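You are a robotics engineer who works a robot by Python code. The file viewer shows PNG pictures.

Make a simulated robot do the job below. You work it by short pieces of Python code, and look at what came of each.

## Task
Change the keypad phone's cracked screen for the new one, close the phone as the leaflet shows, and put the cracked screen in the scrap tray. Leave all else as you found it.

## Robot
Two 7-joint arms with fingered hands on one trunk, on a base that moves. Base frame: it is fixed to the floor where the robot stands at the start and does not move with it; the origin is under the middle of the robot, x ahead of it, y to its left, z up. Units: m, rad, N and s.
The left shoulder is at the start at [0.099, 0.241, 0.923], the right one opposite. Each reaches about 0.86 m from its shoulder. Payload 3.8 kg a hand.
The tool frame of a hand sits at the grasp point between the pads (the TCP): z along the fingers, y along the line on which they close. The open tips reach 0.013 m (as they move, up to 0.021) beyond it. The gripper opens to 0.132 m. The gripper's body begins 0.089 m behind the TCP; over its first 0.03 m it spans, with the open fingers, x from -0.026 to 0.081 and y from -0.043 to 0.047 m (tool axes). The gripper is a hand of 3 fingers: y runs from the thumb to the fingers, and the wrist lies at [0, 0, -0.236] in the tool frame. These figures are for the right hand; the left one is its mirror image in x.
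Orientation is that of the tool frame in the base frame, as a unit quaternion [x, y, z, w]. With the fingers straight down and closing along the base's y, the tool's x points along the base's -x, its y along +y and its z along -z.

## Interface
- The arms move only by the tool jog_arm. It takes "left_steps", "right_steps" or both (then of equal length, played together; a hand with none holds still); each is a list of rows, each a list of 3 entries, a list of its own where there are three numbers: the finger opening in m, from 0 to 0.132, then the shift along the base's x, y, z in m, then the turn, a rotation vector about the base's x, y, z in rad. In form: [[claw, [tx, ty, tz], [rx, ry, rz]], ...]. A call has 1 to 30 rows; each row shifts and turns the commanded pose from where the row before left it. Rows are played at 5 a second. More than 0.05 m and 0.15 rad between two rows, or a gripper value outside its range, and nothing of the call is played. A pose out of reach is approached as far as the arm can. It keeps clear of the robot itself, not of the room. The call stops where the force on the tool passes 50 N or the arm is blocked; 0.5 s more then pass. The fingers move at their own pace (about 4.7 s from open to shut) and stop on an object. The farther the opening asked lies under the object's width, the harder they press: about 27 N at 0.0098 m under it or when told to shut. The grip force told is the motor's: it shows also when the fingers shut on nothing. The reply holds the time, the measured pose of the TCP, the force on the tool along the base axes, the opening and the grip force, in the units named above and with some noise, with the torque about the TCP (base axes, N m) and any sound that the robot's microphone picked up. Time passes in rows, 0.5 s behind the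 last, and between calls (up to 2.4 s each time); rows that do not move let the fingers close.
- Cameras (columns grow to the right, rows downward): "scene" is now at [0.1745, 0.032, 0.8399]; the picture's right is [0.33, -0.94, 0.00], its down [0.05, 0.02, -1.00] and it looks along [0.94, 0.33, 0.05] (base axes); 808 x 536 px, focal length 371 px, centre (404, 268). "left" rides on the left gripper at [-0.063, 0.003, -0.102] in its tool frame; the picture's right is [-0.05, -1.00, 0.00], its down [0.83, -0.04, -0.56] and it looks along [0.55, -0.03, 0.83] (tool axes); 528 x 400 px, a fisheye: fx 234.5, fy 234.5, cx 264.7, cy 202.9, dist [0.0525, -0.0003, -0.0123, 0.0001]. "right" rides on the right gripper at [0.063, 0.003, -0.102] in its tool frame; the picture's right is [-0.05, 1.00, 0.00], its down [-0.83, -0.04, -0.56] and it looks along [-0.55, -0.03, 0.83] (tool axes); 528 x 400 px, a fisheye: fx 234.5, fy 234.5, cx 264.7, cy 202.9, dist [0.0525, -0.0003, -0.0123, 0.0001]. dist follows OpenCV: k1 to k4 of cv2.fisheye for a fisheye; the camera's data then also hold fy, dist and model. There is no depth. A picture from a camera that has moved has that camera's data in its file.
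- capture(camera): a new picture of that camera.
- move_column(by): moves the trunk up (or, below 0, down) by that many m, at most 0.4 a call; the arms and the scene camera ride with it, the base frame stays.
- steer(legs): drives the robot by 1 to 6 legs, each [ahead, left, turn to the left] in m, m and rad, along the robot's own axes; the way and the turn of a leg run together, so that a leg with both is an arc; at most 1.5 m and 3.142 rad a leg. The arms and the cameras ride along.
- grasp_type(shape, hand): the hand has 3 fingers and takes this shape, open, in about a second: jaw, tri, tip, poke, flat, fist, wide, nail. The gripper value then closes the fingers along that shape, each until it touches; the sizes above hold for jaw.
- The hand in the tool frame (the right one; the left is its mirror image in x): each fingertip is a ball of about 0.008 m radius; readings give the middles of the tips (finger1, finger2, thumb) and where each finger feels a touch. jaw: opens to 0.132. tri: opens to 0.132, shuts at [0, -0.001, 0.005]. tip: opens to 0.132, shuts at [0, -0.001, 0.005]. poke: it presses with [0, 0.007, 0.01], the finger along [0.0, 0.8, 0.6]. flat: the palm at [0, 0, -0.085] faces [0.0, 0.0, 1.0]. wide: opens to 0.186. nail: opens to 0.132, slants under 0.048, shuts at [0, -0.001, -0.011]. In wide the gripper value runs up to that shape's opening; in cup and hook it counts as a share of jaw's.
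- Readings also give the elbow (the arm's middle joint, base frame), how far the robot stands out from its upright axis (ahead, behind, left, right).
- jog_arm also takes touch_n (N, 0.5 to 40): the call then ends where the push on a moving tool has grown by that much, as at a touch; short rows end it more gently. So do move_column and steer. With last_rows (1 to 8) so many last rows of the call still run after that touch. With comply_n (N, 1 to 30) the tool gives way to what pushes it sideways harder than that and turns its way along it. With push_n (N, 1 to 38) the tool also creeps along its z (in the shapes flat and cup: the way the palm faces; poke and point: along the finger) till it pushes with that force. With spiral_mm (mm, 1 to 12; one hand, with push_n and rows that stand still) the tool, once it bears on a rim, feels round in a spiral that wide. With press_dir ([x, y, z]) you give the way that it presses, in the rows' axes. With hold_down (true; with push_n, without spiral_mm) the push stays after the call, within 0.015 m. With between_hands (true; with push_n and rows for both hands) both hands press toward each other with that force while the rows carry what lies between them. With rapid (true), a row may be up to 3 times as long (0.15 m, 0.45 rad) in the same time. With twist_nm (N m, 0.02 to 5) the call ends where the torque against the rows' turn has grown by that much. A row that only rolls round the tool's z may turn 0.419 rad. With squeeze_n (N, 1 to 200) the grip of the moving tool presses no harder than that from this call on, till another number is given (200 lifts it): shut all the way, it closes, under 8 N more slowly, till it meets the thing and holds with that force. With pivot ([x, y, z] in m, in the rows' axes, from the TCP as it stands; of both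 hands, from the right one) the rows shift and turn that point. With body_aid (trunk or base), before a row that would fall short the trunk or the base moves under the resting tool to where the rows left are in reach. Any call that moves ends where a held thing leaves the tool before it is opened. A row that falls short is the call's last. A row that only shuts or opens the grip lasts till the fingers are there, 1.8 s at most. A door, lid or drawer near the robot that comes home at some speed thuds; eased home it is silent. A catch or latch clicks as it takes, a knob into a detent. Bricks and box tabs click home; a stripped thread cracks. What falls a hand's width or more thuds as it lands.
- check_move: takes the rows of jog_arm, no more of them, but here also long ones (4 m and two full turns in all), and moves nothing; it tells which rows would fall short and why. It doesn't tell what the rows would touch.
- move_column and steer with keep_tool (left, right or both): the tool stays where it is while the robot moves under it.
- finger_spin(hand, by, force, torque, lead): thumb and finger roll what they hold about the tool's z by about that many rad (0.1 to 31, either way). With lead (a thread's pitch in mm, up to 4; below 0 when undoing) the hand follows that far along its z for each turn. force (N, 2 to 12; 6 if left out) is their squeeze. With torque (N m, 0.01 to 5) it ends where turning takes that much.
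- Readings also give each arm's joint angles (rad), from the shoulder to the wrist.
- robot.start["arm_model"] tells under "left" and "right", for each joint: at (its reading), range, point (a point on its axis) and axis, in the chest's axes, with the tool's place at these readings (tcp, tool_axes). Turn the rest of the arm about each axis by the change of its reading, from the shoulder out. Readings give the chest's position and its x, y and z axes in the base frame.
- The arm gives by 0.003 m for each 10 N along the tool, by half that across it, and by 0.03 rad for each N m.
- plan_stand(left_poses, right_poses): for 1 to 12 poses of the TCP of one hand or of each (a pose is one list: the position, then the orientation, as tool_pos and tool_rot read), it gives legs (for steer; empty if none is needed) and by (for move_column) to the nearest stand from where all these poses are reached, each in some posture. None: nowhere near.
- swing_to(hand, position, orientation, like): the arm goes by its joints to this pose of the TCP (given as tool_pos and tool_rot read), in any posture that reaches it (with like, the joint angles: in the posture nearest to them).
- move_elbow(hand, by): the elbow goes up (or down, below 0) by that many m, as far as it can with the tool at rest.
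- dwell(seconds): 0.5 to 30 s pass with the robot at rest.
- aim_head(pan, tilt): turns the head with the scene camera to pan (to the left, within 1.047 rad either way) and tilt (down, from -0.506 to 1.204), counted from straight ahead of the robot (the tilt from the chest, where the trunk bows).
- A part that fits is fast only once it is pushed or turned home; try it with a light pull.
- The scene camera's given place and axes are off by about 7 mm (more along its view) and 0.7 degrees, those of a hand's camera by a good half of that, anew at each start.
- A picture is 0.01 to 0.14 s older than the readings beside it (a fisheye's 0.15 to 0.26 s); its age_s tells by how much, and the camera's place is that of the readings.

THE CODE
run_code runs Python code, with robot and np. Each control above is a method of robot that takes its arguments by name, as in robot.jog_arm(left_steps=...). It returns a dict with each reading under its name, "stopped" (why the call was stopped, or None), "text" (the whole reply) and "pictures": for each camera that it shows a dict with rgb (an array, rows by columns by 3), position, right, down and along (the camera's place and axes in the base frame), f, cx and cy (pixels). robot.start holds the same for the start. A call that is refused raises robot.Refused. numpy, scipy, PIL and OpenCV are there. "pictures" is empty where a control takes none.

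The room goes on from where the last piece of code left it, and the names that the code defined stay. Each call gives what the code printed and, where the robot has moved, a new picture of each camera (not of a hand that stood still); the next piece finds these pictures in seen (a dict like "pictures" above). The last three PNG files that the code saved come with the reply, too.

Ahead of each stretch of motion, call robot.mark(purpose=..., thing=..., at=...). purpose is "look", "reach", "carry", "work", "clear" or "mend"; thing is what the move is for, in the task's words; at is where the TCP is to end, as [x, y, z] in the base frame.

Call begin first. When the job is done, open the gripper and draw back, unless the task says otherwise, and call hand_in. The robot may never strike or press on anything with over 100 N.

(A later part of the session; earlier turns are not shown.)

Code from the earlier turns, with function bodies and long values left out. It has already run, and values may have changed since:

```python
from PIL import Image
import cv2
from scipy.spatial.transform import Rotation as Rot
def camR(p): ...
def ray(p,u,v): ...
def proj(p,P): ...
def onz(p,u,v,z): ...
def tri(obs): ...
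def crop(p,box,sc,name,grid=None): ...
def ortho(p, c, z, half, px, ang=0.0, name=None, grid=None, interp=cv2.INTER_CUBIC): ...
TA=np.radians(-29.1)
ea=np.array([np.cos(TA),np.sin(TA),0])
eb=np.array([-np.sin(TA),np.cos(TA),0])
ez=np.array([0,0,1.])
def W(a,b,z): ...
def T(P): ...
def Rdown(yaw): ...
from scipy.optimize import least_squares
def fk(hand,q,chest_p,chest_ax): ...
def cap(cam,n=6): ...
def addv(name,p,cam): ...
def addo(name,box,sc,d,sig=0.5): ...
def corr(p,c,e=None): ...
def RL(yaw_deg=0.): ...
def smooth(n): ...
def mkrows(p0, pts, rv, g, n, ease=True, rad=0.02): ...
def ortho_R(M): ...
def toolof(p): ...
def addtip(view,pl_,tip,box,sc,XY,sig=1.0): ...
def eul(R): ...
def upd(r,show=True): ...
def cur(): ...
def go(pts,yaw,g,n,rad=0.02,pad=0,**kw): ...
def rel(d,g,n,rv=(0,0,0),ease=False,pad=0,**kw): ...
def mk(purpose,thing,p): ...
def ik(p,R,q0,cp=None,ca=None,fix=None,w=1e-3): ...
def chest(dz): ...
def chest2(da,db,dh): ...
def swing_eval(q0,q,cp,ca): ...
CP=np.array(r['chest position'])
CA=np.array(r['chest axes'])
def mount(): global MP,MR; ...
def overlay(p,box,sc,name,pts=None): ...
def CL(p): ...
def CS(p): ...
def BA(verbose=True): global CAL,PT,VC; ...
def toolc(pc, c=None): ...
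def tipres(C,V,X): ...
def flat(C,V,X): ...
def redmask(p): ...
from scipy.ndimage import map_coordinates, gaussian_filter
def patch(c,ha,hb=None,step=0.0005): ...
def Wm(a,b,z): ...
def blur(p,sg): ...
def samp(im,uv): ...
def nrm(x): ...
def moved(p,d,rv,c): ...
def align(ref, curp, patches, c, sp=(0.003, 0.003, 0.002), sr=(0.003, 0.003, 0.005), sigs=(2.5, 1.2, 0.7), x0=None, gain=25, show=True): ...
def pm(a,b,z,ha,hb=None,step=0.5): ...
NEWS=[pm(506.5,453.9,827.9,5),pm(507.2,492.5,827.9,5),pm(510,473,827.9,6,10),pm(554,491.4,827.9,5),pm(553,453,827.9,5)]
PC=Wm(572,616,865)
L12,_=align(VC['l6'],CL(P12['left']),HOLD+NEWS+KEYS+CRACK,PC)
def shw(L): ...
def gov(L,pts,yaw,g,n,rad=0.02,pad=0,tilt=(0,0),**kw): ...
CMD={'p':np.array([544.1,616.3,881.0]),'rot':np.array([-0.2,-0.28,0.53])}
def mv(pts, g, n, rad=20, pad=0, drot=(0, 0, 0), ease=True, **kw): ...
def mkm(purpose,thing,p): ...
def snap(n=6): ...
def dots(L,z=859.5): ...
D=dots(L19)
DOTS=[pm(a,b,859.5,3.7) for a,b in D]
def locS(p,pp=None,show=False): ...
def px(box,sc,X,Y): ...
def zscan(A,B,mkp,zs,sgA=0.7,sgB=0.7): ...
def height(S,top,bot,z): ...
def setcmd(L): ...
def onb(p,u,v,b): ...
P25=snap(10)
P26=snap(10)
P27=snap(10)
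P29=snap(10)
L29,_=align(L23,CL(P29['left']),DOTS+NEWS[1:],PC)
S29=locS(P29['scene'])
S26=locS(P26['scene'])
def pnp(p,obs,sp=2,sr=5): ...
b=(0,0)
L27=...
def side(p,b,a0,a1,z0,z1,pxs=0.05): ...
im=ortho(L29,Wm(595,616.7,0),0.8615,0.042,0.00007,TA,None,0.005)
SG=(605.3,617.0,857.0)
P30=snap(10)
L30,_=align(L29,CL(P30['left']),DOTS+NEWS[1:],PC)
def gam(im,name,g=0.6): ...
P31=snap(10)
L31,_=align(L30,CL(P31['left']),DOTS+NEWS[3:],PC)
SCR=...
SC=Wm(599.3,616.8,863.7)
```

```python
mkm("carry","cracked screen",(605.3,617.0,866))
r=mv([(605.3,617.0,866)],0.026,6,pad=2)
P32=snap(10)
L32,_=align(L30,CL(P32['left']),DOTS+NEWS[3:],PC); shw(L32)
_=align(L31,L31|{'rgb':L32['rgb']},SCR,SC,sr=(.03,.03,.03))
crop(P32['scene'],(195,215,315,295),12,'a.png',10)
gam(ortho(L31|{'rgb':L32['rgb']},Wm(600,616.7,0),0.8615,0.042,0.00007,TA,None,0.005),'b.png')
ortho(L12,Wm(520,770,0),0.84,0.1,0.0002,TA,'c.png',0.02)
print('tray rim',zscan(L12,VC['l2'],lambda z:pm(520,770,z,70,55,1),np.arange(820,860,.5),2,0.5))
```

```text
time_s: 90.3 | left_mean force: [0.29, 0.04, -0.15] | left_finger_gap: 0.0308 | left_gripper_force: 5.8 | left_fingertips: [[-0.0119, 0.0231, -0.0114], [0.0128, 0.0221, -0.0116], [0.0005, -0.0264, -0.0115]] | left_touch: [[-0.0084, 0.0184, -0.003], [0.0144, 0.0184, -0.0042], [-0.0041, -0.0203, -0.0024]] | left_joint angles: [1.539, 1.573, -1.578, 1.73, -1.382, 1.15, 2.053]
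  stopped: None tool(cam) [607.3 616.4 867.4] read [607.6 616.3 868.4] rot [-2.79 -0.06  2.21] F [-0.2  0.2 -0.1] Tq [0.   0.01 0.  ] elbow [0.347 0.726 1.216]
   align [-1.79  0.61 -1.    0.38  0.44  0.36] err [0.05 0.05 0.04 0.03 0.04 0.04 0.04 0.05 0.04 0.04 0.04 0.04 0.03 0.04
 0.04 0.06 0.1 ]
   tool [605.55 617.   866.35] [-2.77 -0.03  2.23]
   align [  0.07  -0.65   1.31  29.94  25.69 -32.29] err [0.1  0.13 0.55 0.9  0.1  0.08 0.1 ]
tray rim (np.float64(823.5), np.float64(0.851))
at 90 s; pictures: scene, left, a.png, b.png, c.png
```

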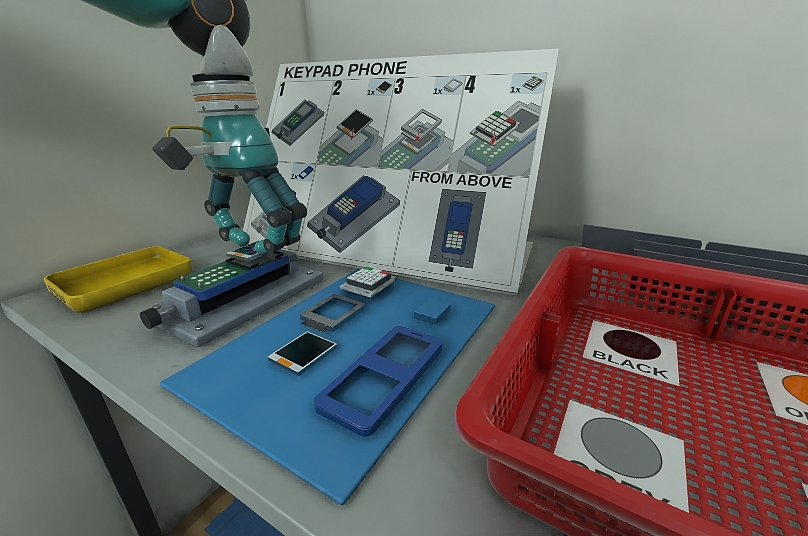

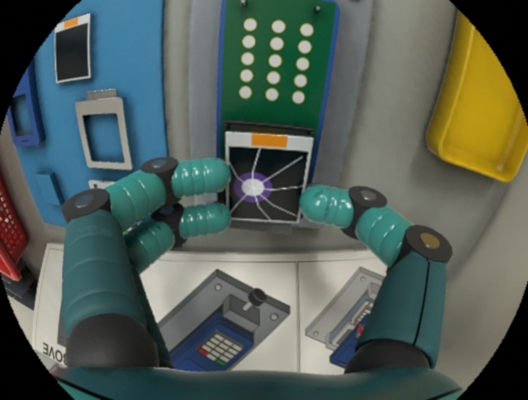

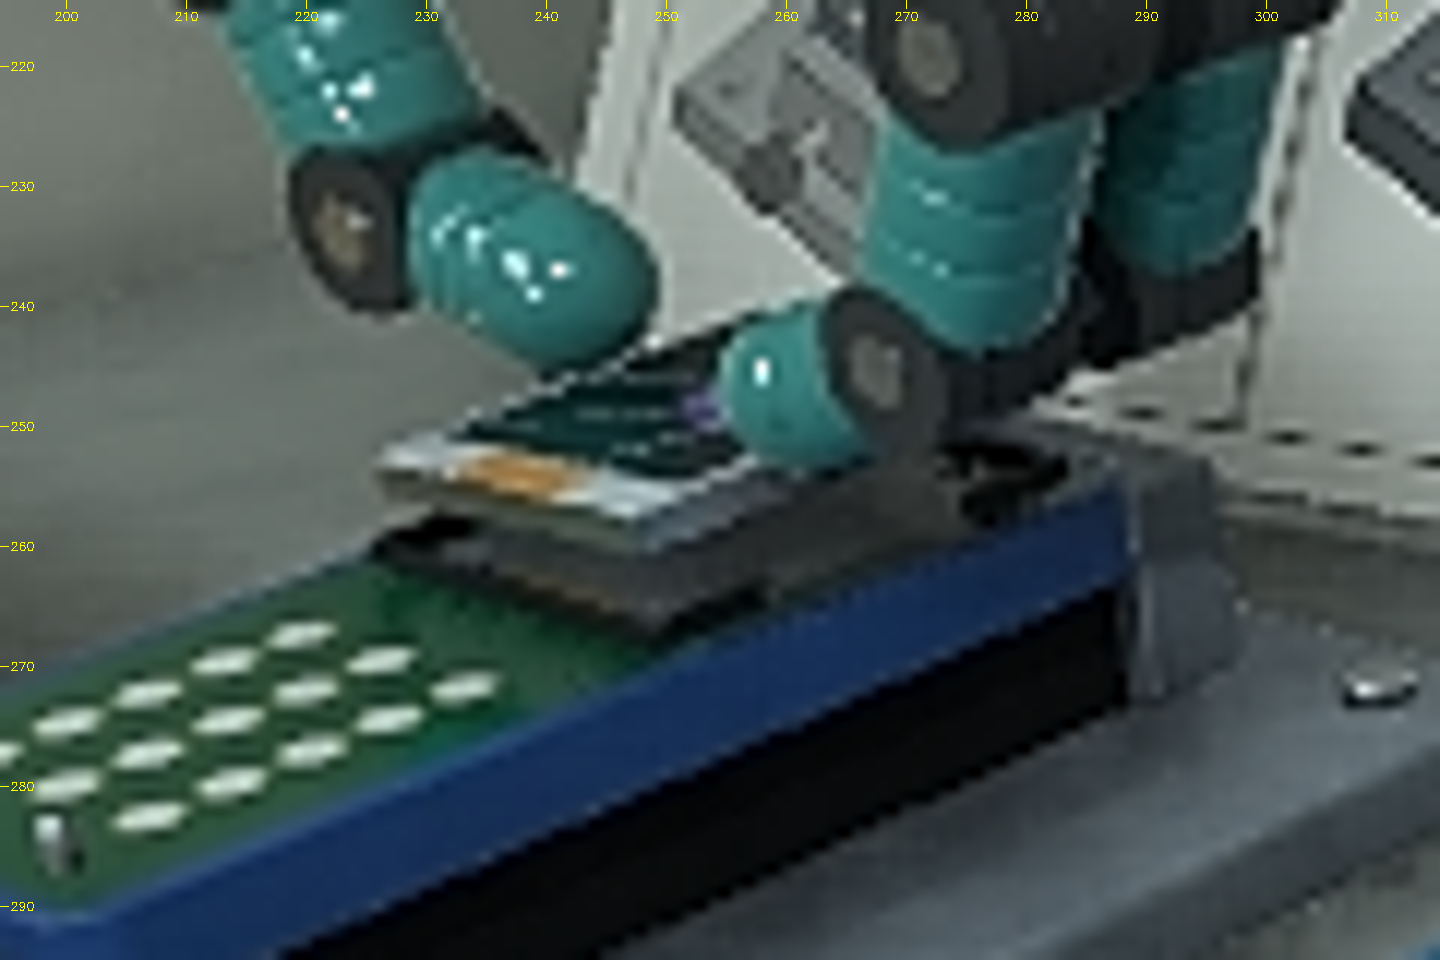

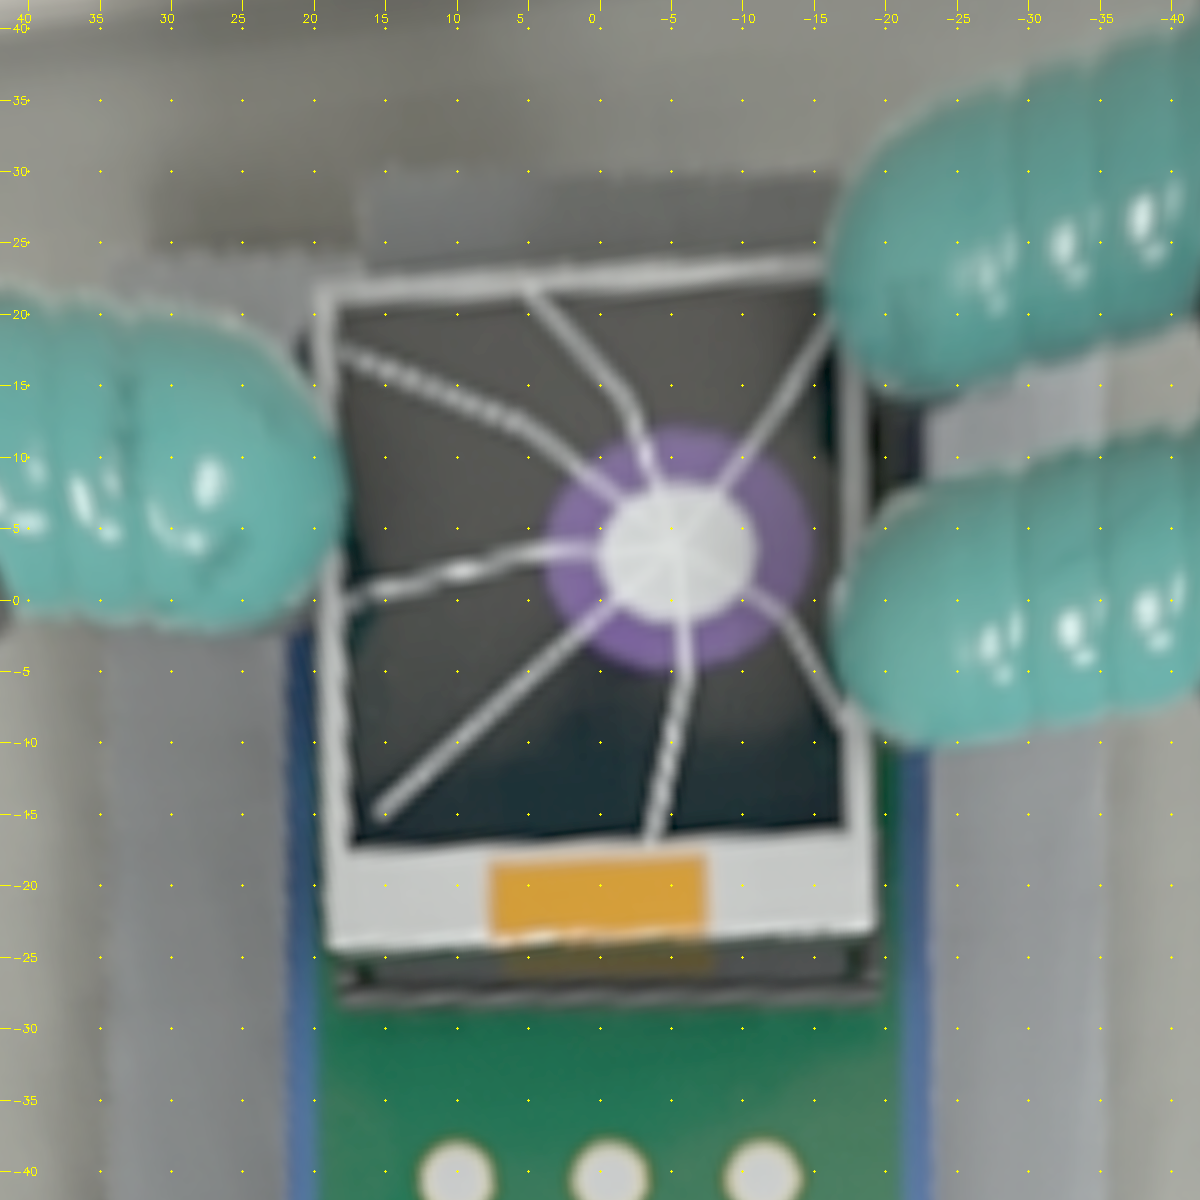

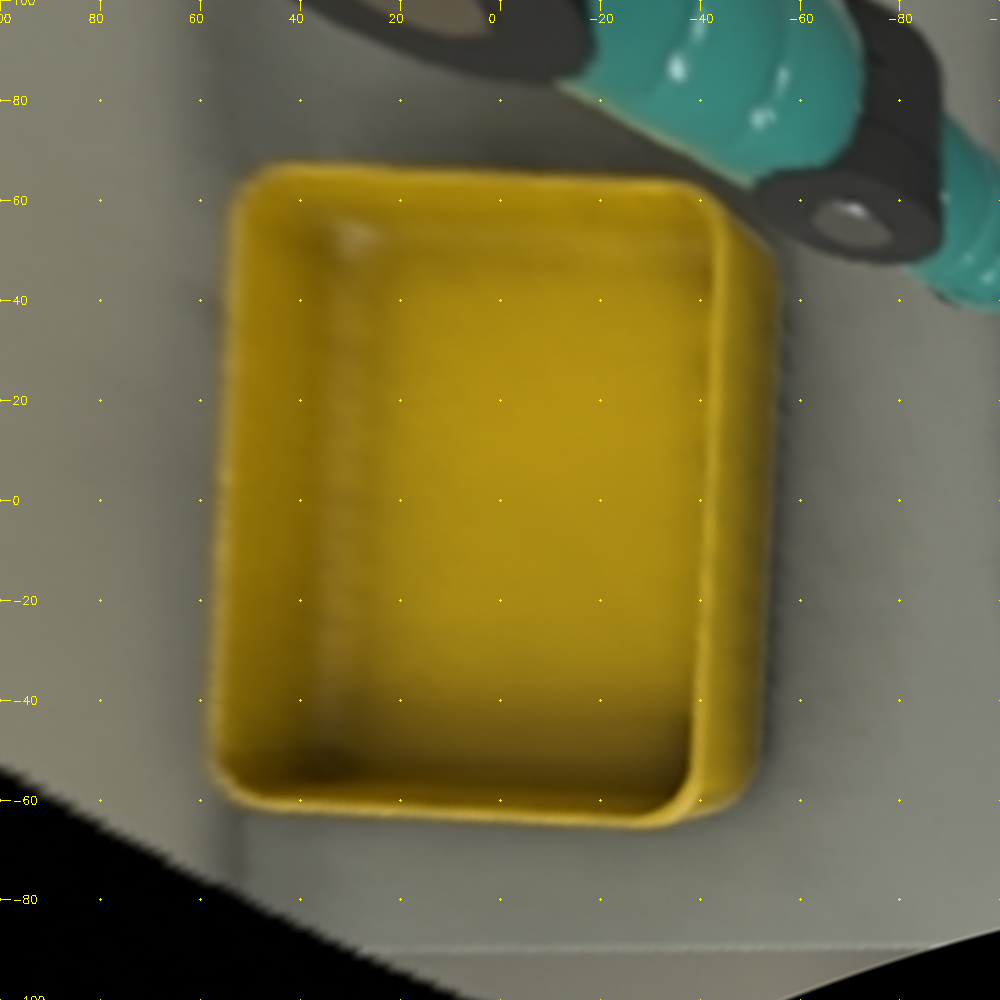

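```python
def RT(roll,pitch,yaw): return Rot.from_rotvec(ez*np.radians(yaw))*Rot.from_rotvec(ea*np.radians(roll))*Rot.from_rotvec(eb*np.radians(pitch))*RL(0)
CMD['R']=RT(-3.1,0.0,2.45); CMD['p']=np.array([605.5,617.0,866.3])
def rows_to(pts,g,n,rad=20,pad=0,rot=None,ease=True):
    R1=CMD['R'] if rot is None else RT(*rot)
    return mkrows(Wm(*CMD['p']),[Wm(*p) for p in pts],(R1*CMD['R'].inv()).as_rotvec(),g,n,rad=rad/1000,ease=ease)+[[g,[0,0,0],[0,0,0]]]*pad,R1
def mv(pts,g,n,rad=20,pad=0,rot=None,ease=True,**kw):
    rows,R1=rows_to(pts,g,n,rad,pad,rot,ease)
    r=upd(robot.jog_arm(left_steps=rows,**kw))
    CMD['p']=np.array(pts[-1],float); CMD['R']=R1
    if r['stopped'] or 'out of reach' in r['text']: print('  !! ended early, tracked pose needs resetting')
    return r
r=upd(robot.dwell(seconds=1.0))
P33=snap(10)
_=align(L31|{'rgb':L32['rgb']},L31|{'rgb':P33['left']['rgb']},SCR,SC,sr=(.03,.03,.03))
TR=(521,778,827)
print(robot.check_move(left_steps=rows_to([(605.5,617,880),(521,778,875),TR],0.026,18,25,rot=(-1,0,68))[0])['text'])
q,e=ik(Wm(*TR),RT(-1,0,68).as_matrix(),np.array(r['left_joint angles'])); print(q,[T(x).round(3) for x in fk('left',q,CP,CA)[2][3:]])
for nm,c in [('FL',(583,820)),('NR',(457,735)),('FR',(581,729))]:
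    print(nm,zscan(L12,VC['s2'],lambda z:patch(onz(L12,*proj(L12,Wm(*c,840)),z/1000),0.012),np.arange(830,850,.25),1.5,.7))
```

```text
time_s: 91.3 | left_mean force: [-0.06, 0.11, -0.13] | left_finger_gap: 0.0308 | left_gripper_force: 5.8 | left_fingertips: [[-0.0119, 0.0231, -0.0114], [0.0128, 0.0221, -0.0116], [0.0005, -0.0264, -0.0115]] | left_touch: [[-0.0077, 0.0188, -0.0031], [0.0141, 0.0182, -0.0043], [-0.0031, -0.02, -0.0026]] | left_joint angles: [1.539, 1.573, -1.578, 1.73, -1.382, 1.15, 2.053]
  stopped: None tool(cam) [607.2 616.3 867.1] read [607.5 616.2 868.2] rot [-2.79 -0.04  2.21] F [-0.5  0.4  0.3] Tq [ 0.01  0.02 -0.01] elbow [0.347 0.726 1.216]
   align [ 0.    0.    0.   -0.75  0.25  0.01] err [0.01 0.02 0.04 0.12 0.01 0.01 0.01]
every row is in reach
left fingertips at the last pose, as now bent (base frame): [[0.839, 0.4, 0.84], [0.858, 0.415, 0.84], [0.818, 0.446, 0.84]]
[ 1.3733  1.8071 -1.7251  1.6042 -1.2643  0.9341  2.7403] [array([0.27 , 0.748, 1.229]), array([0.353, 0.778, 1.181]), array([0.517, 0.78 , 1.063]), array([0.518, 0.779, 1.008])]
FL (np.float64(841.25), np.float64(0.947))
NR (np.float64(841.25), np.float64(0.516))
FR (np.float64(840.0), np.float64(0.857))
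at 91 s; pictures: scene
```

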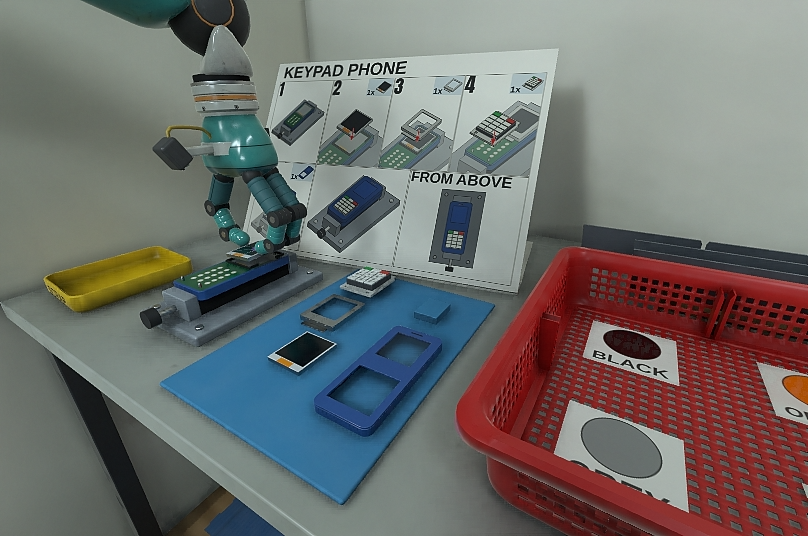

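```python
TR=(521,773,826)
mkm("carry","cracked screen",TR)
r=mv([(605.5,617,878),(521,773,872),(521,773,846)],0.026,18,rad=22,rot=(-1,-3,72),pad=1)
P34=snap(10)
crop(P34['scene'],(20,200,220,330),8,'a.png',10)
ortho(CL(P34['left']),Wm(520,770,0),0.841,0.1,0.0002,TA,'b.png',0.02)
crop(P34['scene'],(195,215,315,295),12,'c.png',10)
```

```text
time_s: 95.2 | left_finger_gap: 0.0304 | left_gripper_force: 6.0 | left_fingertips: [[-0.0119, 0.0231, -0.0114], [0.0128, 0.0221, -0.0116], [0.0005, -0.0264, -0.0115]] | left_touch: [[-0.0077, 0.0182, -0.0039], [0.0136, 0.0184, -0.0041], [-0.004, -0.0193, -0.0026]] | left_joint angles: [1.356, 1.857, -1.637, 1.693, -1.36, 0.977, 2.906]
  stopped: None tool(cam) [521.3 772.9 848.3] read [521.5 773.2 847.1] rot [ 0.77 -2.82 71.71] F [ 0.4 -0.1  0.6] Tq [-0.04  0.01  0.01] elbow [0.258 0.75  1.238]
at 95 s; pictures: scene, left, a.png, b.png, c.png
```

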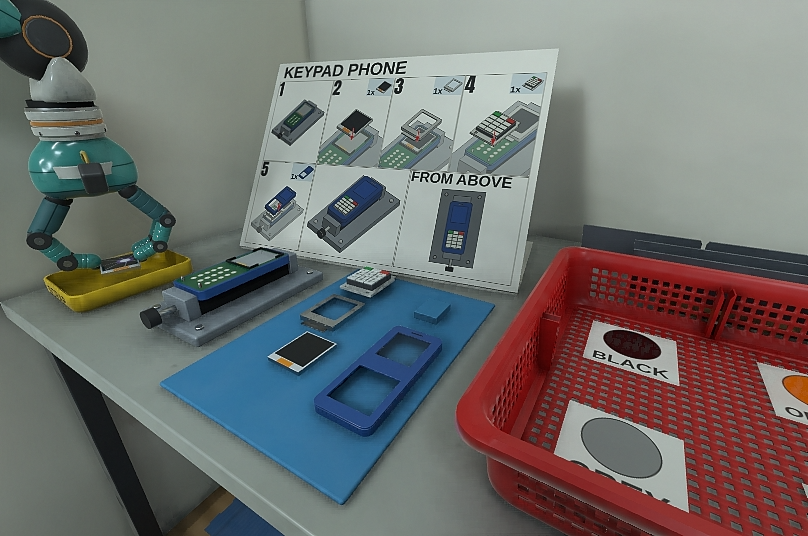

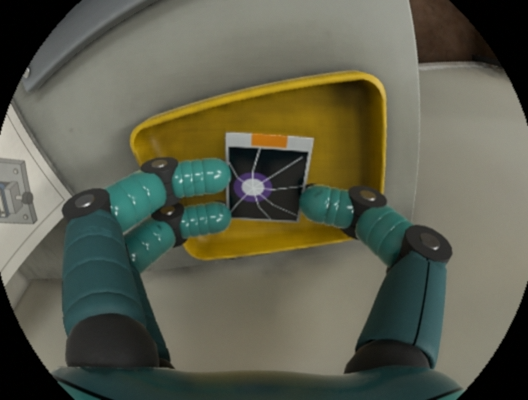

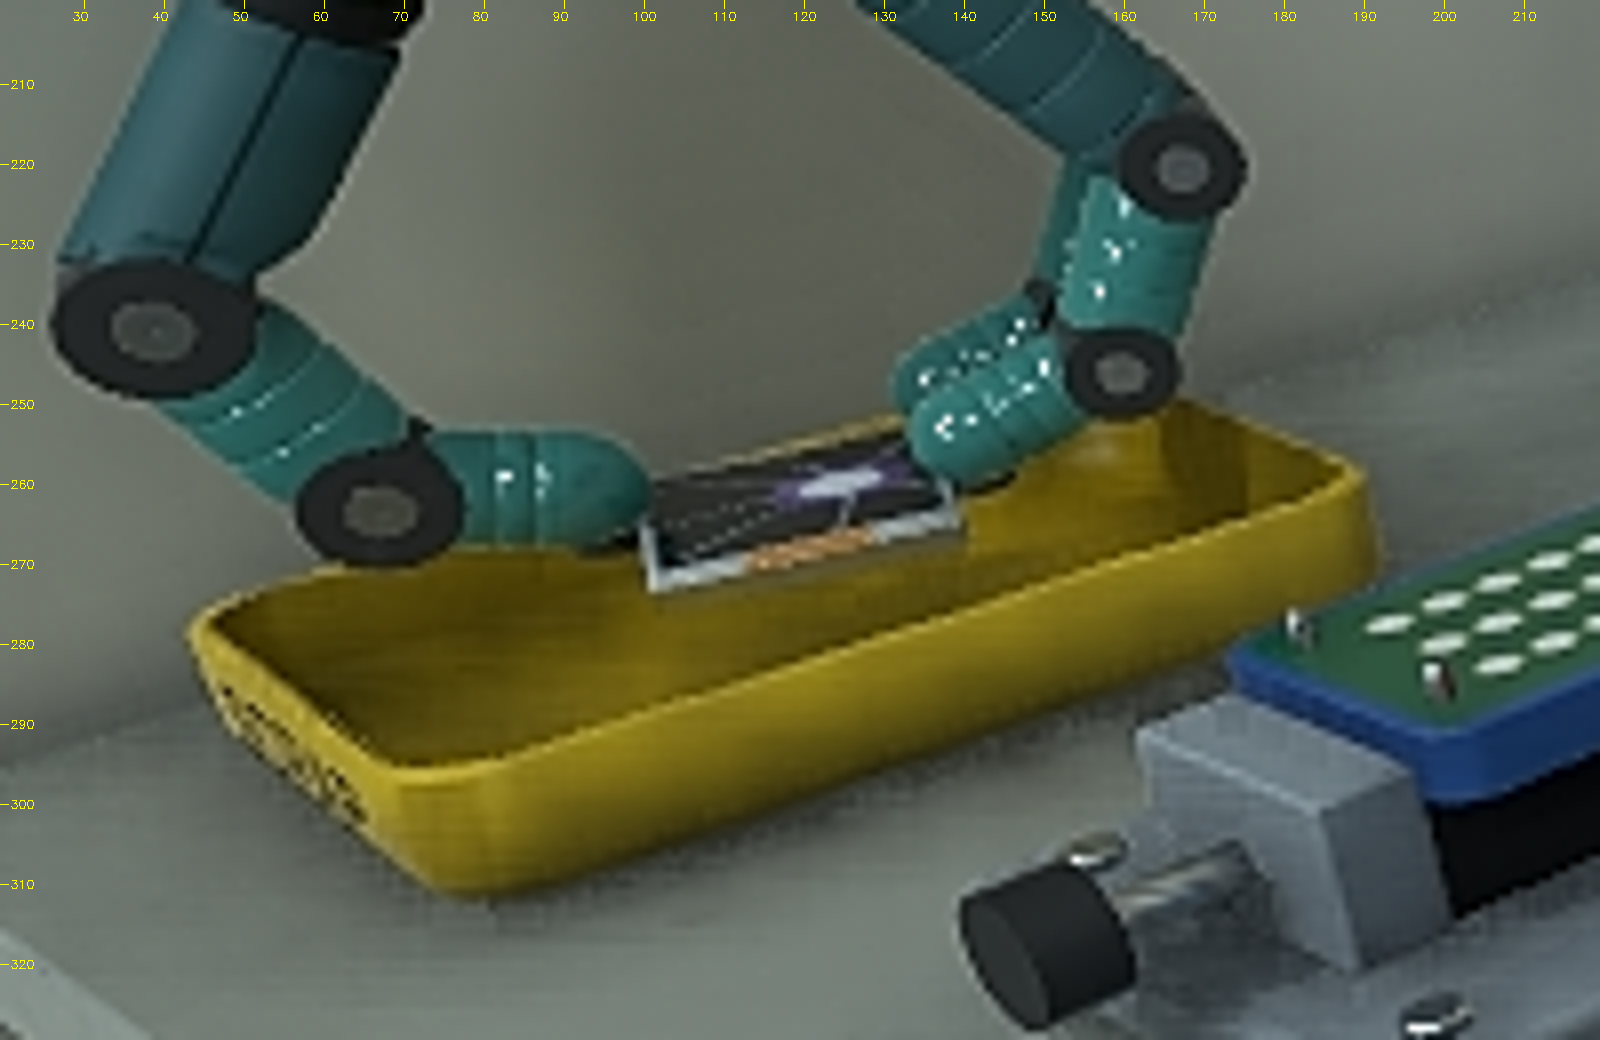

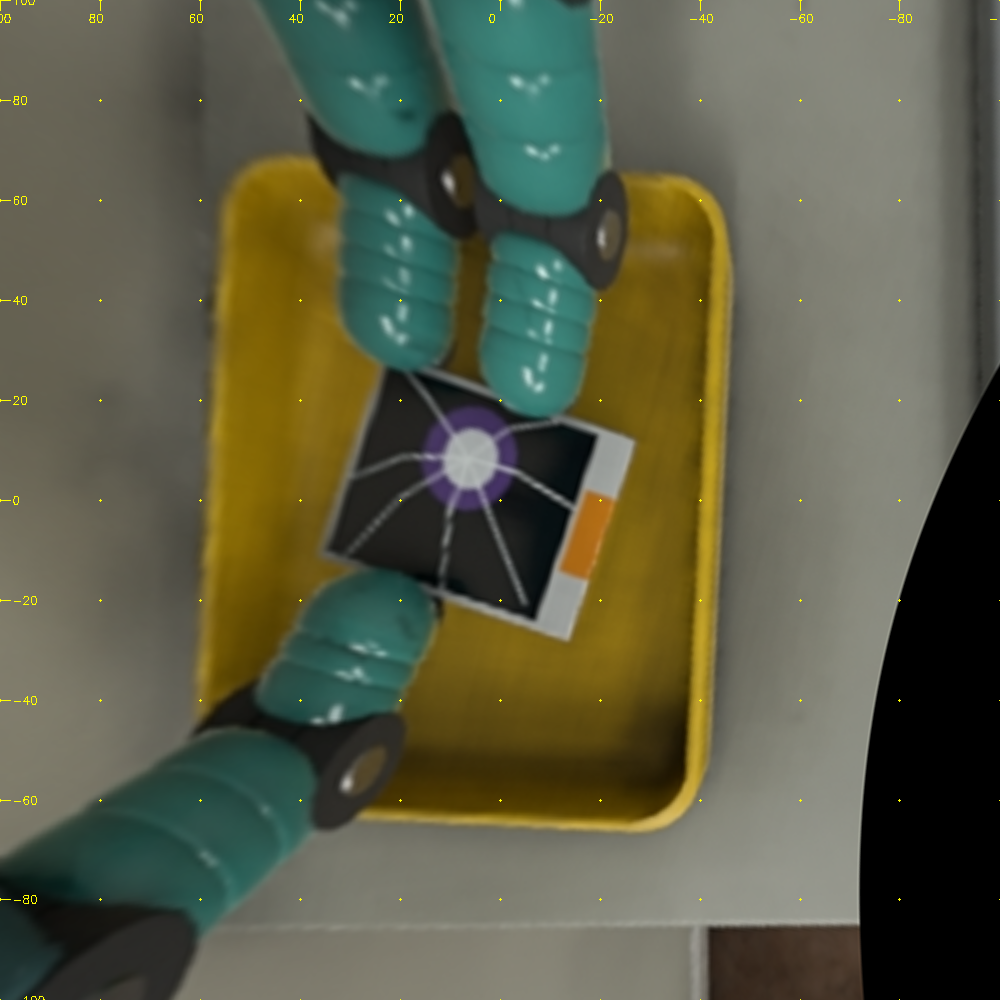

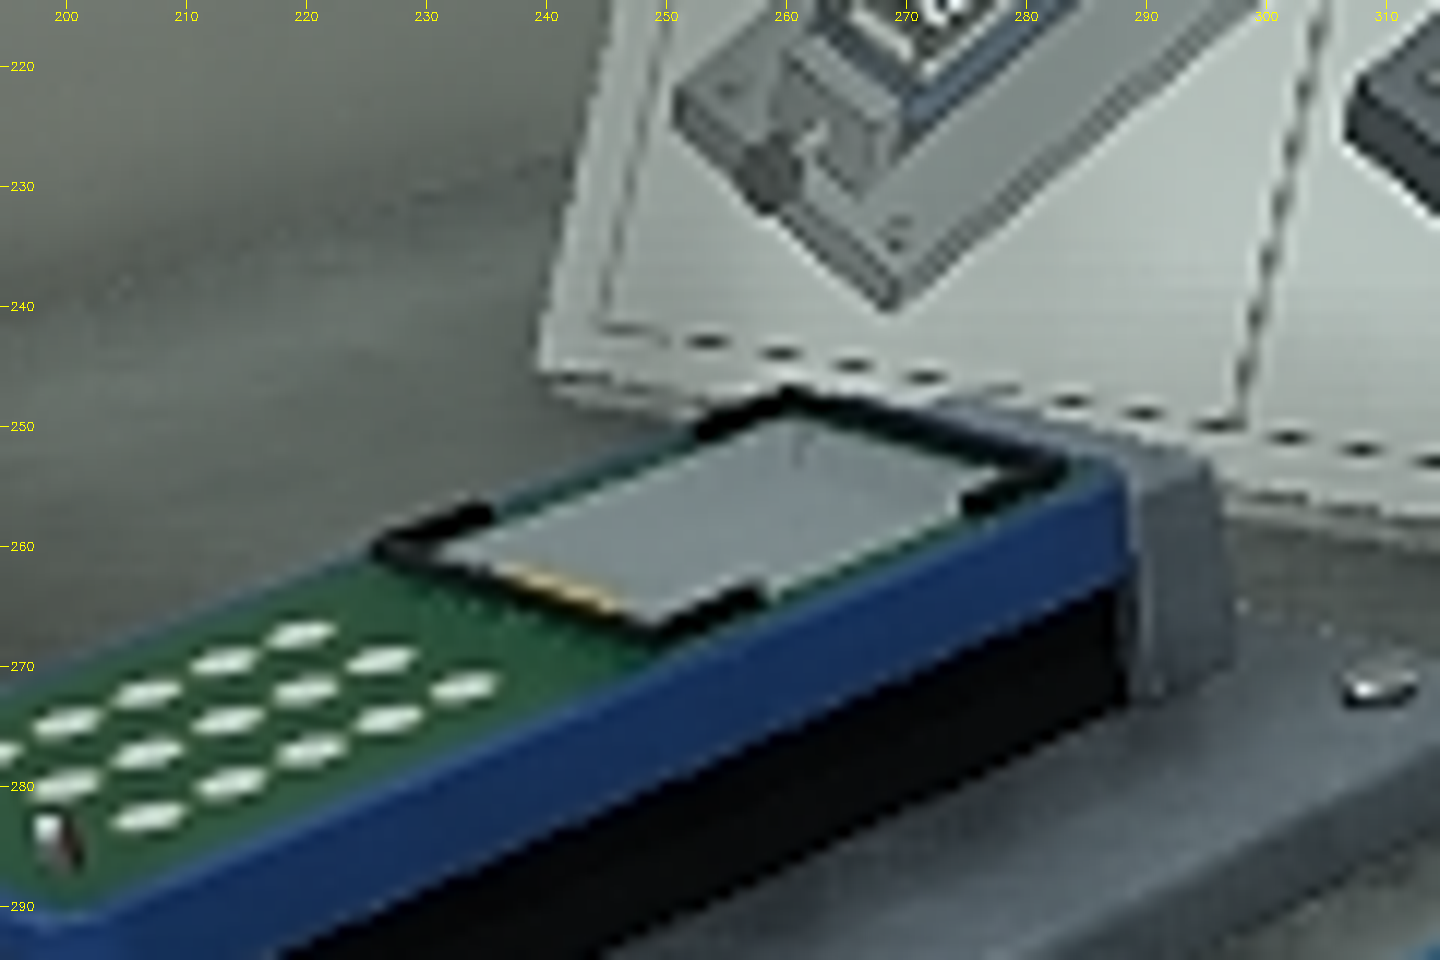

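```python
r=mv([(520,773.5,825.3)],0.026,5,pad=1)
mkm("clear","cracked screen",(520,773.5,852))
rows=[[0.038,[0,0,0],[0,0,0]]]*2+rows_to([(520,773.5,852)],0.038,4)[0]
r=upd(robot.jog_arm(left_steps=rows)); CMD['p']=np.array([520,773.5,852.])
P35=snap(4)
crop(P35['left'],(110,50,410,290),4,'a.png',10)
assert r['stopped'] is None
NH=(533,473.0,830)
mkm("reach","new screen",NH)
r=mv([(520,765,890),(533,473,892),NH],0.040,22,rad=35,rot=(-3.5,0,-1.2),pad=2)
P36=snap(10)
ortho(CL(P36['left']),Wm(530,473,0),0.8278,0.042,0.00007,TA,'b.png',0.005)
crop(P36['scene'],(230,280,370,390),10,'c.png',10)
```

```text
time_s: 96.5 | left_finger_gap: 0.0304 | left_gripper_force: 5.8 | left_fingertips: [[-0.0119, 0.0231, -0.0114], [0.0128, 0.0221, -0.0116], [0.0005, -0.0264, -0.0115]] | left_touch: [[-0.0086, 0.0178, -0.0034], [0.0142, 0.0185, -0.0046], [-0.0033, -0.0198, -0.0033]] | left_joint angles: [1.321, 1.826, -1.653, 1.674, -1.367, 0.927, 2.908]
  stopped: None tool(cam) [520. 774. 826.] read [521.  772.2 827.5] rot [ 0.78 -2.87 71.62] F [ 1.2 -0.  -1.3] Tq [-0.02 -0.   -0.03] elbow [0.266 0.748 1.229]
time_s: 98.7 | left_finger_gap: 0.0375 | left_gripper_force: 0.0 | left_fingertips: [[-0.0119, 0.0274, -0.0113], [0.0122, 0.0273, -0.0114], [-0.0008, -0.0285, -0.0112]] | left_joint angles: [1.347, 1.871, -1.616, 1.7, -1.356, 0.991, 2.899]
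  stopped: None tool(cam) [519.8 773.6 854. ] read [519.7 773.9 854.3] rot [ 0.77 -2.8  71.65] F [0.1 0.5 0.1] Tq [ 0.02  0.03 -0.02] elbow [0.251 0.749 1.238]
time_s: 103.6 | left_mean force: [0.44, -0.41, 0.29] | left_finger_gap: 0.0384 | left_gripper_force: 0.1 | left_fingertips: [[-0.0129, 0.0283, -0.0109], [0.0124, 0.0282, -0.011], [0.0, -0.0285, -0.0122]] | left_joint angles: [1.501, 1.443, -1.566, 2.159, -1.669, 1.1, 2.608]
  stopped: None tool(cam) [533.  472.6 831.5] read [534.  471.7 832.6] rot [-3.32 -0.06 -1.29] F [ 0.4 -0.7 -0.9] Tq [ 0.   -0.01  0.  ] elbow [0.378 0.709 1.195]
at 104 s; pictures: scene, left, a.png, b.png, c.png
```

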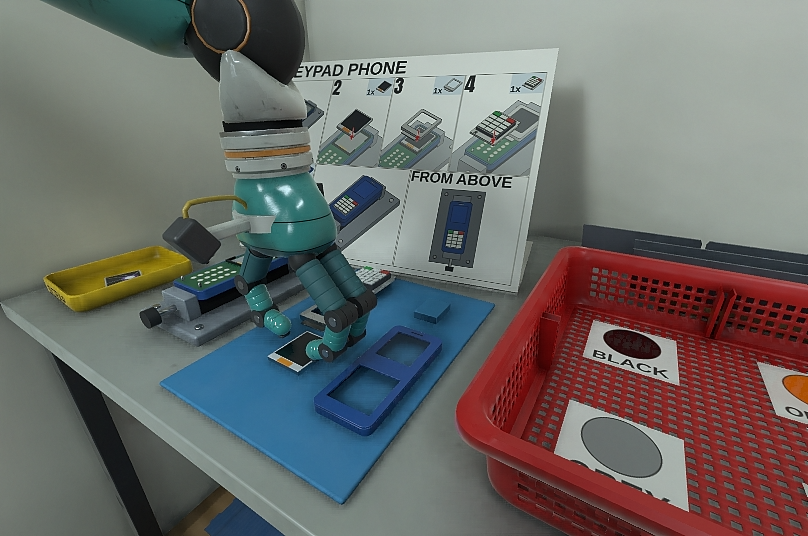

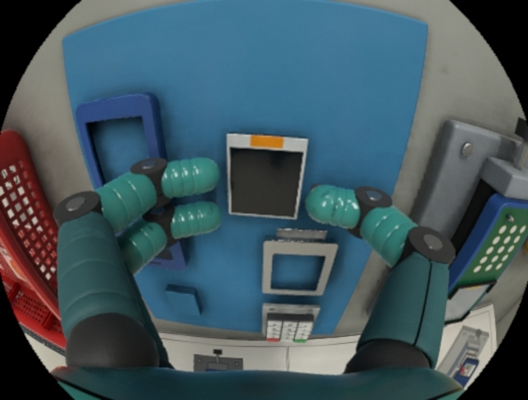

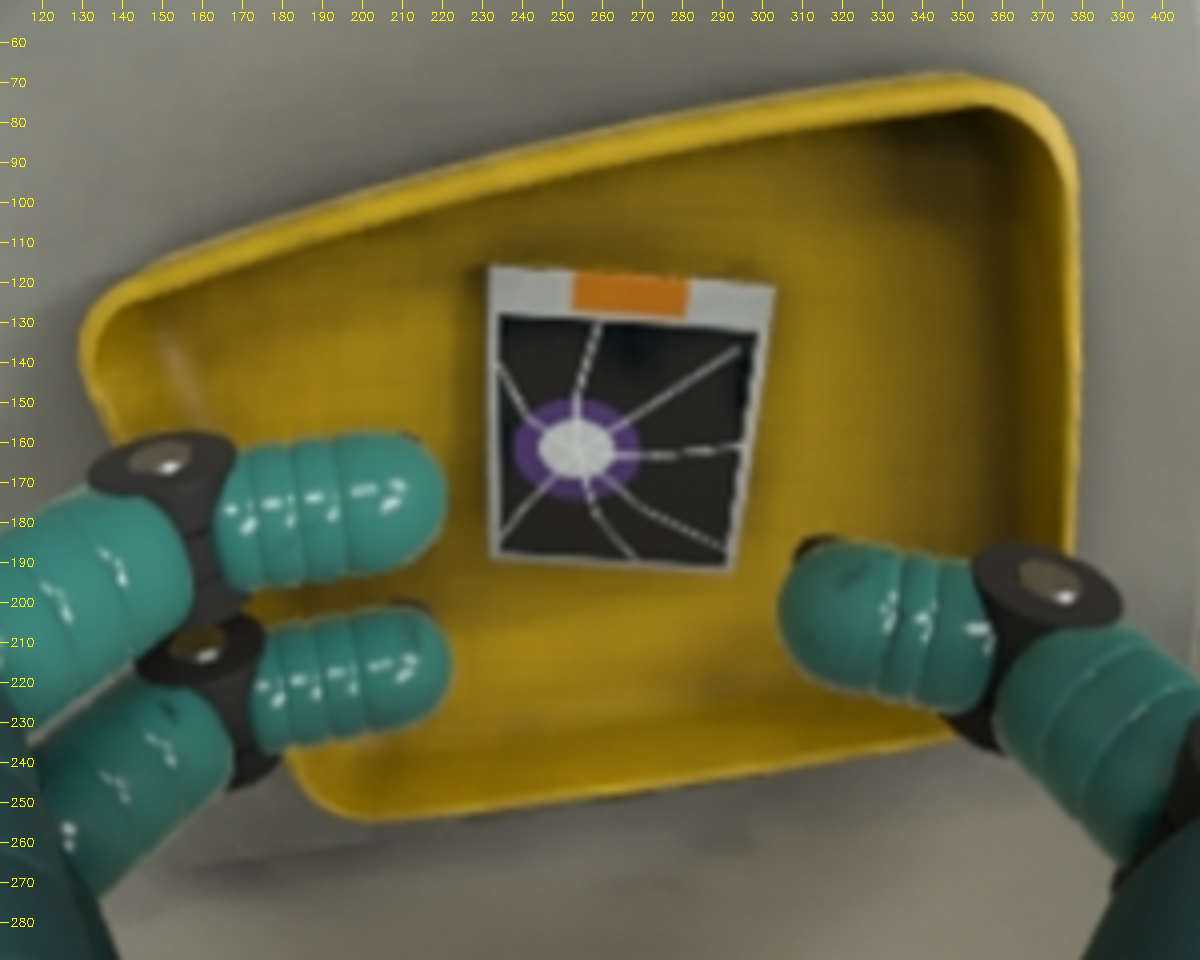

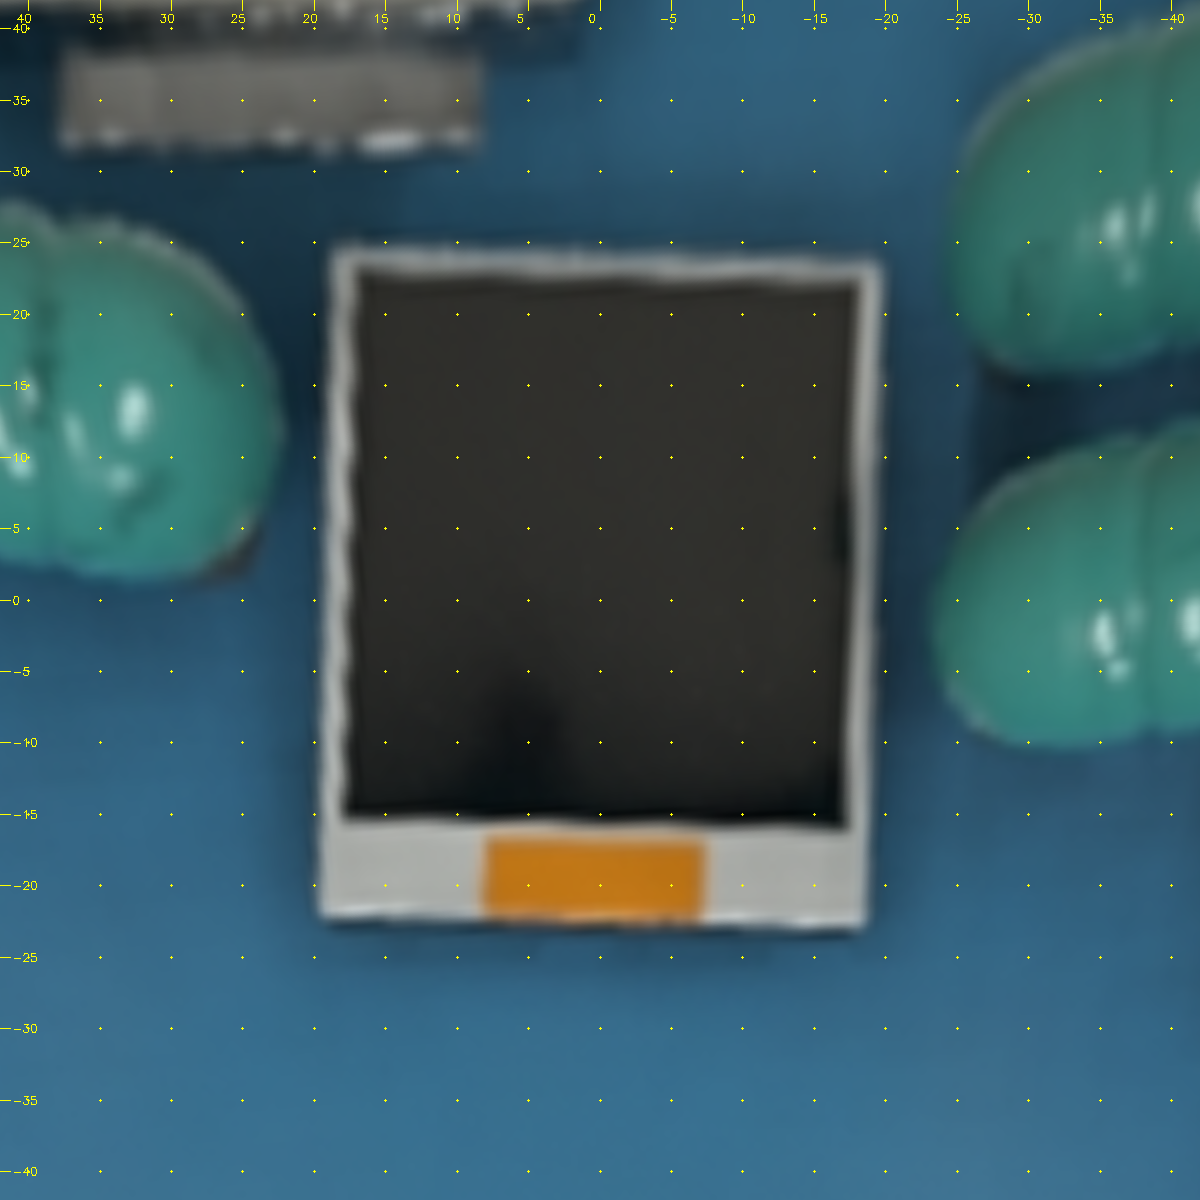

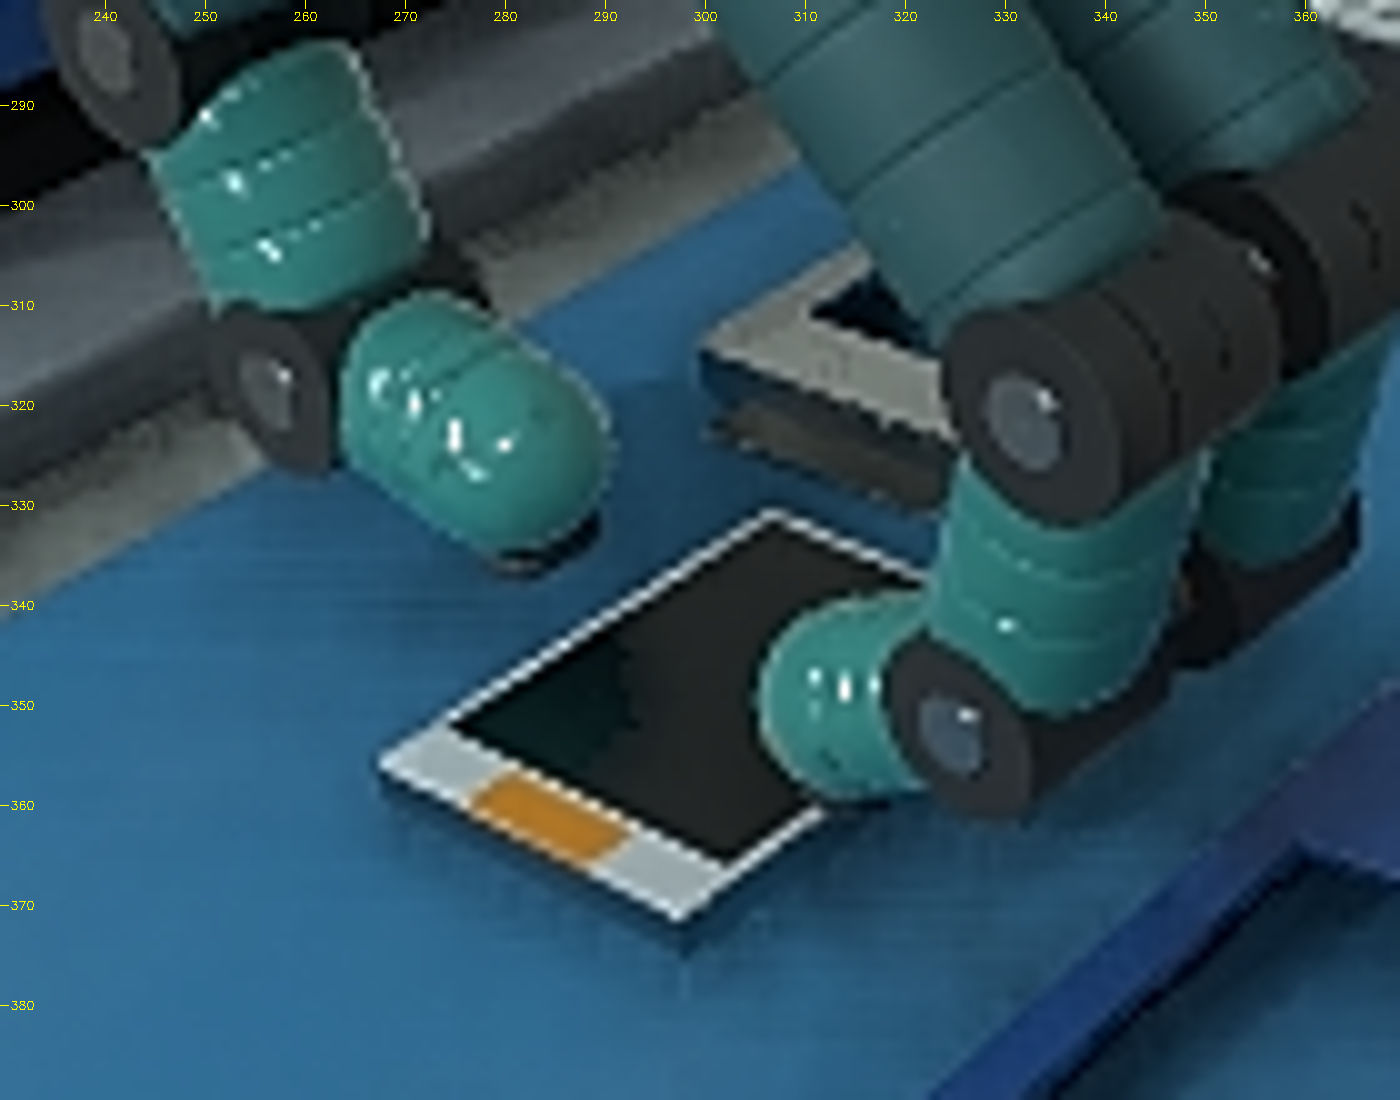

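```python
def cam_at(p,t_mm,R):
    Rn=R@MR; pos=Wm(*t_mm)+R@MP; q=dict(p); q['position']=pos; q['right'],q['down'],q['along']=Rn.T
    return CL(q)
SCR2=[pm(a,b,863.7,3.2) for a in (583,621.5) for b in (598.8,634.8)]+[pm(580.5,b,863.7,3) for b in (609,624.3)]
def edge_fit(p,edges,c,sp=(3,3,2),sr=(30,30,30),show=True,widths=(1.5,0.8,0.6)):
    # edges: (P0,P1,normal,channel weights) in mm, table axes; value rises along the normal
    x=np.zeros(6); im=cv2.GaussianBlur(p['rgb'].astype(np.float32),(0,0),0.5)
    for wd in widths:
        q=moved(p,Wm(*x[:3]),Wm(*x[3:]),c); M=[]
        for ei,(A,B,n,ch) in enumerate(edges):
            A=np.array(A,float);B=np.array(B,float);n=np.array(n,float)
            for u in np.linspace(0,1,max(3,int(np.linalg.norm(B-A)/0.8))):
                P=A+(B-A)*u; ss=np.arange(-wd-.3,wd+.31,0.05)
                X=(P+ss[:,None]*n); X=(X[:,:1]*ea+X[:,1:2]*eb+X[:,2:]*ez)/1000; uv=proj(q,X)
                v=cv2.remap(im,uv[None,:,0].astype(np.float32),uv[None,:,1].astype(np.float32),cv2.INTER_CUBIC)[0]@np.array(ch,float)
                g=gaussian_filter(np.gradient(v),3)[6:-6]; i=int(np.argmax(g))
                if 0<i<len(g)-1 and g[i]>0.25: M.append((ei,P,n,ray(p,*uv[6+i])))
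        Pm=np.array([m[1] for m in M]);Nm=np.array([m[2] for m in M]);Dm=np.array([m[3] for m in M]);Em=np.array([m[0] for m in M])
        def f(x):
            R=Rot.from_rotvec(Wm(*x[3:])).as_matrix(); o=T(c+R@(p['position']-c)+Wm(*x[:3]))*1000; d=Dm@R.T; d=np.stack([d@ea,d@eb,d[:,2]],1)
            X=o+d*((Pm[:,2]-o[2])/d[:,2])[:,None]
            return np.r_[((X-Pm)*Nm).sum(1)/0.2,x[:3]/np.array(sp),x[3:]/np.array(sr)]
        so=least_squares(f,x,loss='soft_l1'); x=so.x
    if show: print('   fit',x.round(2),'edge res',[round(float(np.median(so.fun[:-6][Em==i])*0.2),2) if (Em==i).any() else None for i in range(len(edges))])
    return moved(p,Wm(*x[:3]),Wm(*x[3:]),c)
PY=np.radians(0.43); PO=np.array([599.3,616.82])
def PH(u,v,z): return (PO[0]+u*np.cos(PY)-v*np.sin(PY),PO[1]+u*np.sin(PY)+v*np.cos(PY),z)
def E(u0,v0,u1,v1,z,n,ch=(1,0,0)): return (PH(u0,v0,z),PH(u1,v1,z),(n[0]*np.cos(PY)-n[1]*np.sin(PY),n[0]*np.sin(PY)+n[1]*np.cos(PY),0),ch)
zs_=863.7
def scr_edges(w=19.15,l=23.15,wi=17.4,n_=-16.2,f_=21.3,free=((-22,-17),(-15,-12),(19,21))):
    e=[E(-l,-18,-l,-9,zs_,(1,0)),E(-l,9,-l,18,zs_,(1,0)),E(l,-15,l,18,zs_,(-1,0)),E(n_,-16,n_,-9,zs_,(-1,0)),E(n_,9,n_,16,zs_,(-1,0)),E(f_,-14,f_,16,zs_,(1,0))]
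    e+=[E(-22,w,-7,w,zs_,(0,-1)),E(13,w,22,w,zs_,(0,-1)),E(-15,wi,-7,wi,zs_,(0,1)),E(13,wi,20,wi,zs_,(0,1))]
    e+=[E(-22,-w,-17,-w,zs_,(0,1)),E(0,-w,7,-w,zs_,(0,1)),E(0,-wi,7,-wi,zs_,(0,-1))]
    e+=[E(-22,7.65,-18,7.65,zs_,(0,1),(0,0,1)),E(-22,-7.65,-18,-7.65,zs_,(0,-1),(0,0,1))]
    return e
SE=scr_edges()
for L in (L29,L30):
    V=edge_fit(L,SE,SC,sr=(2,2,30)); V=edge_fit(L,SE,SC)
_,R=toolof(P36['left'])
V36=edge_fit(cam_at(P36['left'],(601.6,616.3,867.2),Rot.from_rotvec(ez*np.radians(1.8)).as_matrix()@R),SE,SC,sr=(2,2,30)); shw(V36)
```

```text
fit [-0.1  -0.05  0.17  0.26  6.49 -0.  ] edge res [0.05, -0.05, 0.0, 0.0, 0.17, 0.05, 0.03, 0.07, 0.02, 0.03, 0.13, -0.05, -0.1, -0.11, -0.03]
   fit [-0.17 -0.06  0.35  3.34 11.98  0.94] edge res [0.1, -0.05, 0.01, -0.02, 0.12, 0.0, -0.0, 0.05, 0.05, 0.0, 0.05, -0.1, -0.08, -0.1, 0.0]
   fit [-0.09  0.    0.1   0.01  5.17  0.33] edge res [0.02, 0.01, 0.09, 0.08, 0.09, 0.11, 0.05, 0.05, 0.02, 0.15, 0.19, -0.05, -0.05, -0.05, 0.01]
   fit [-0.16 -0.02  0.27  0.65  9.85  0.29] edge res [0.03, -0.01, 0.1, 0.04, 0.06, 0.11, -0.0, 0.1, 0.05, 0.12, 0.13, -0.1, 0.0, -0.05, 0.05]
   fit [ 0.39  0.2  -0.88 -0.72  5.99 -2.38] edge res [0.05, -0.01, -0.01, 0.05, 0.18, 0.06, 0.08, 0.04, 0.12, 0.03, 0.16, 0.09, 0.14, -0.05, -0.01]
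   tool [602.01 616.5  866.3 ] [-3.36  0.24  0.38]
at 104 s; pictures: none, as the robot has not moved
```

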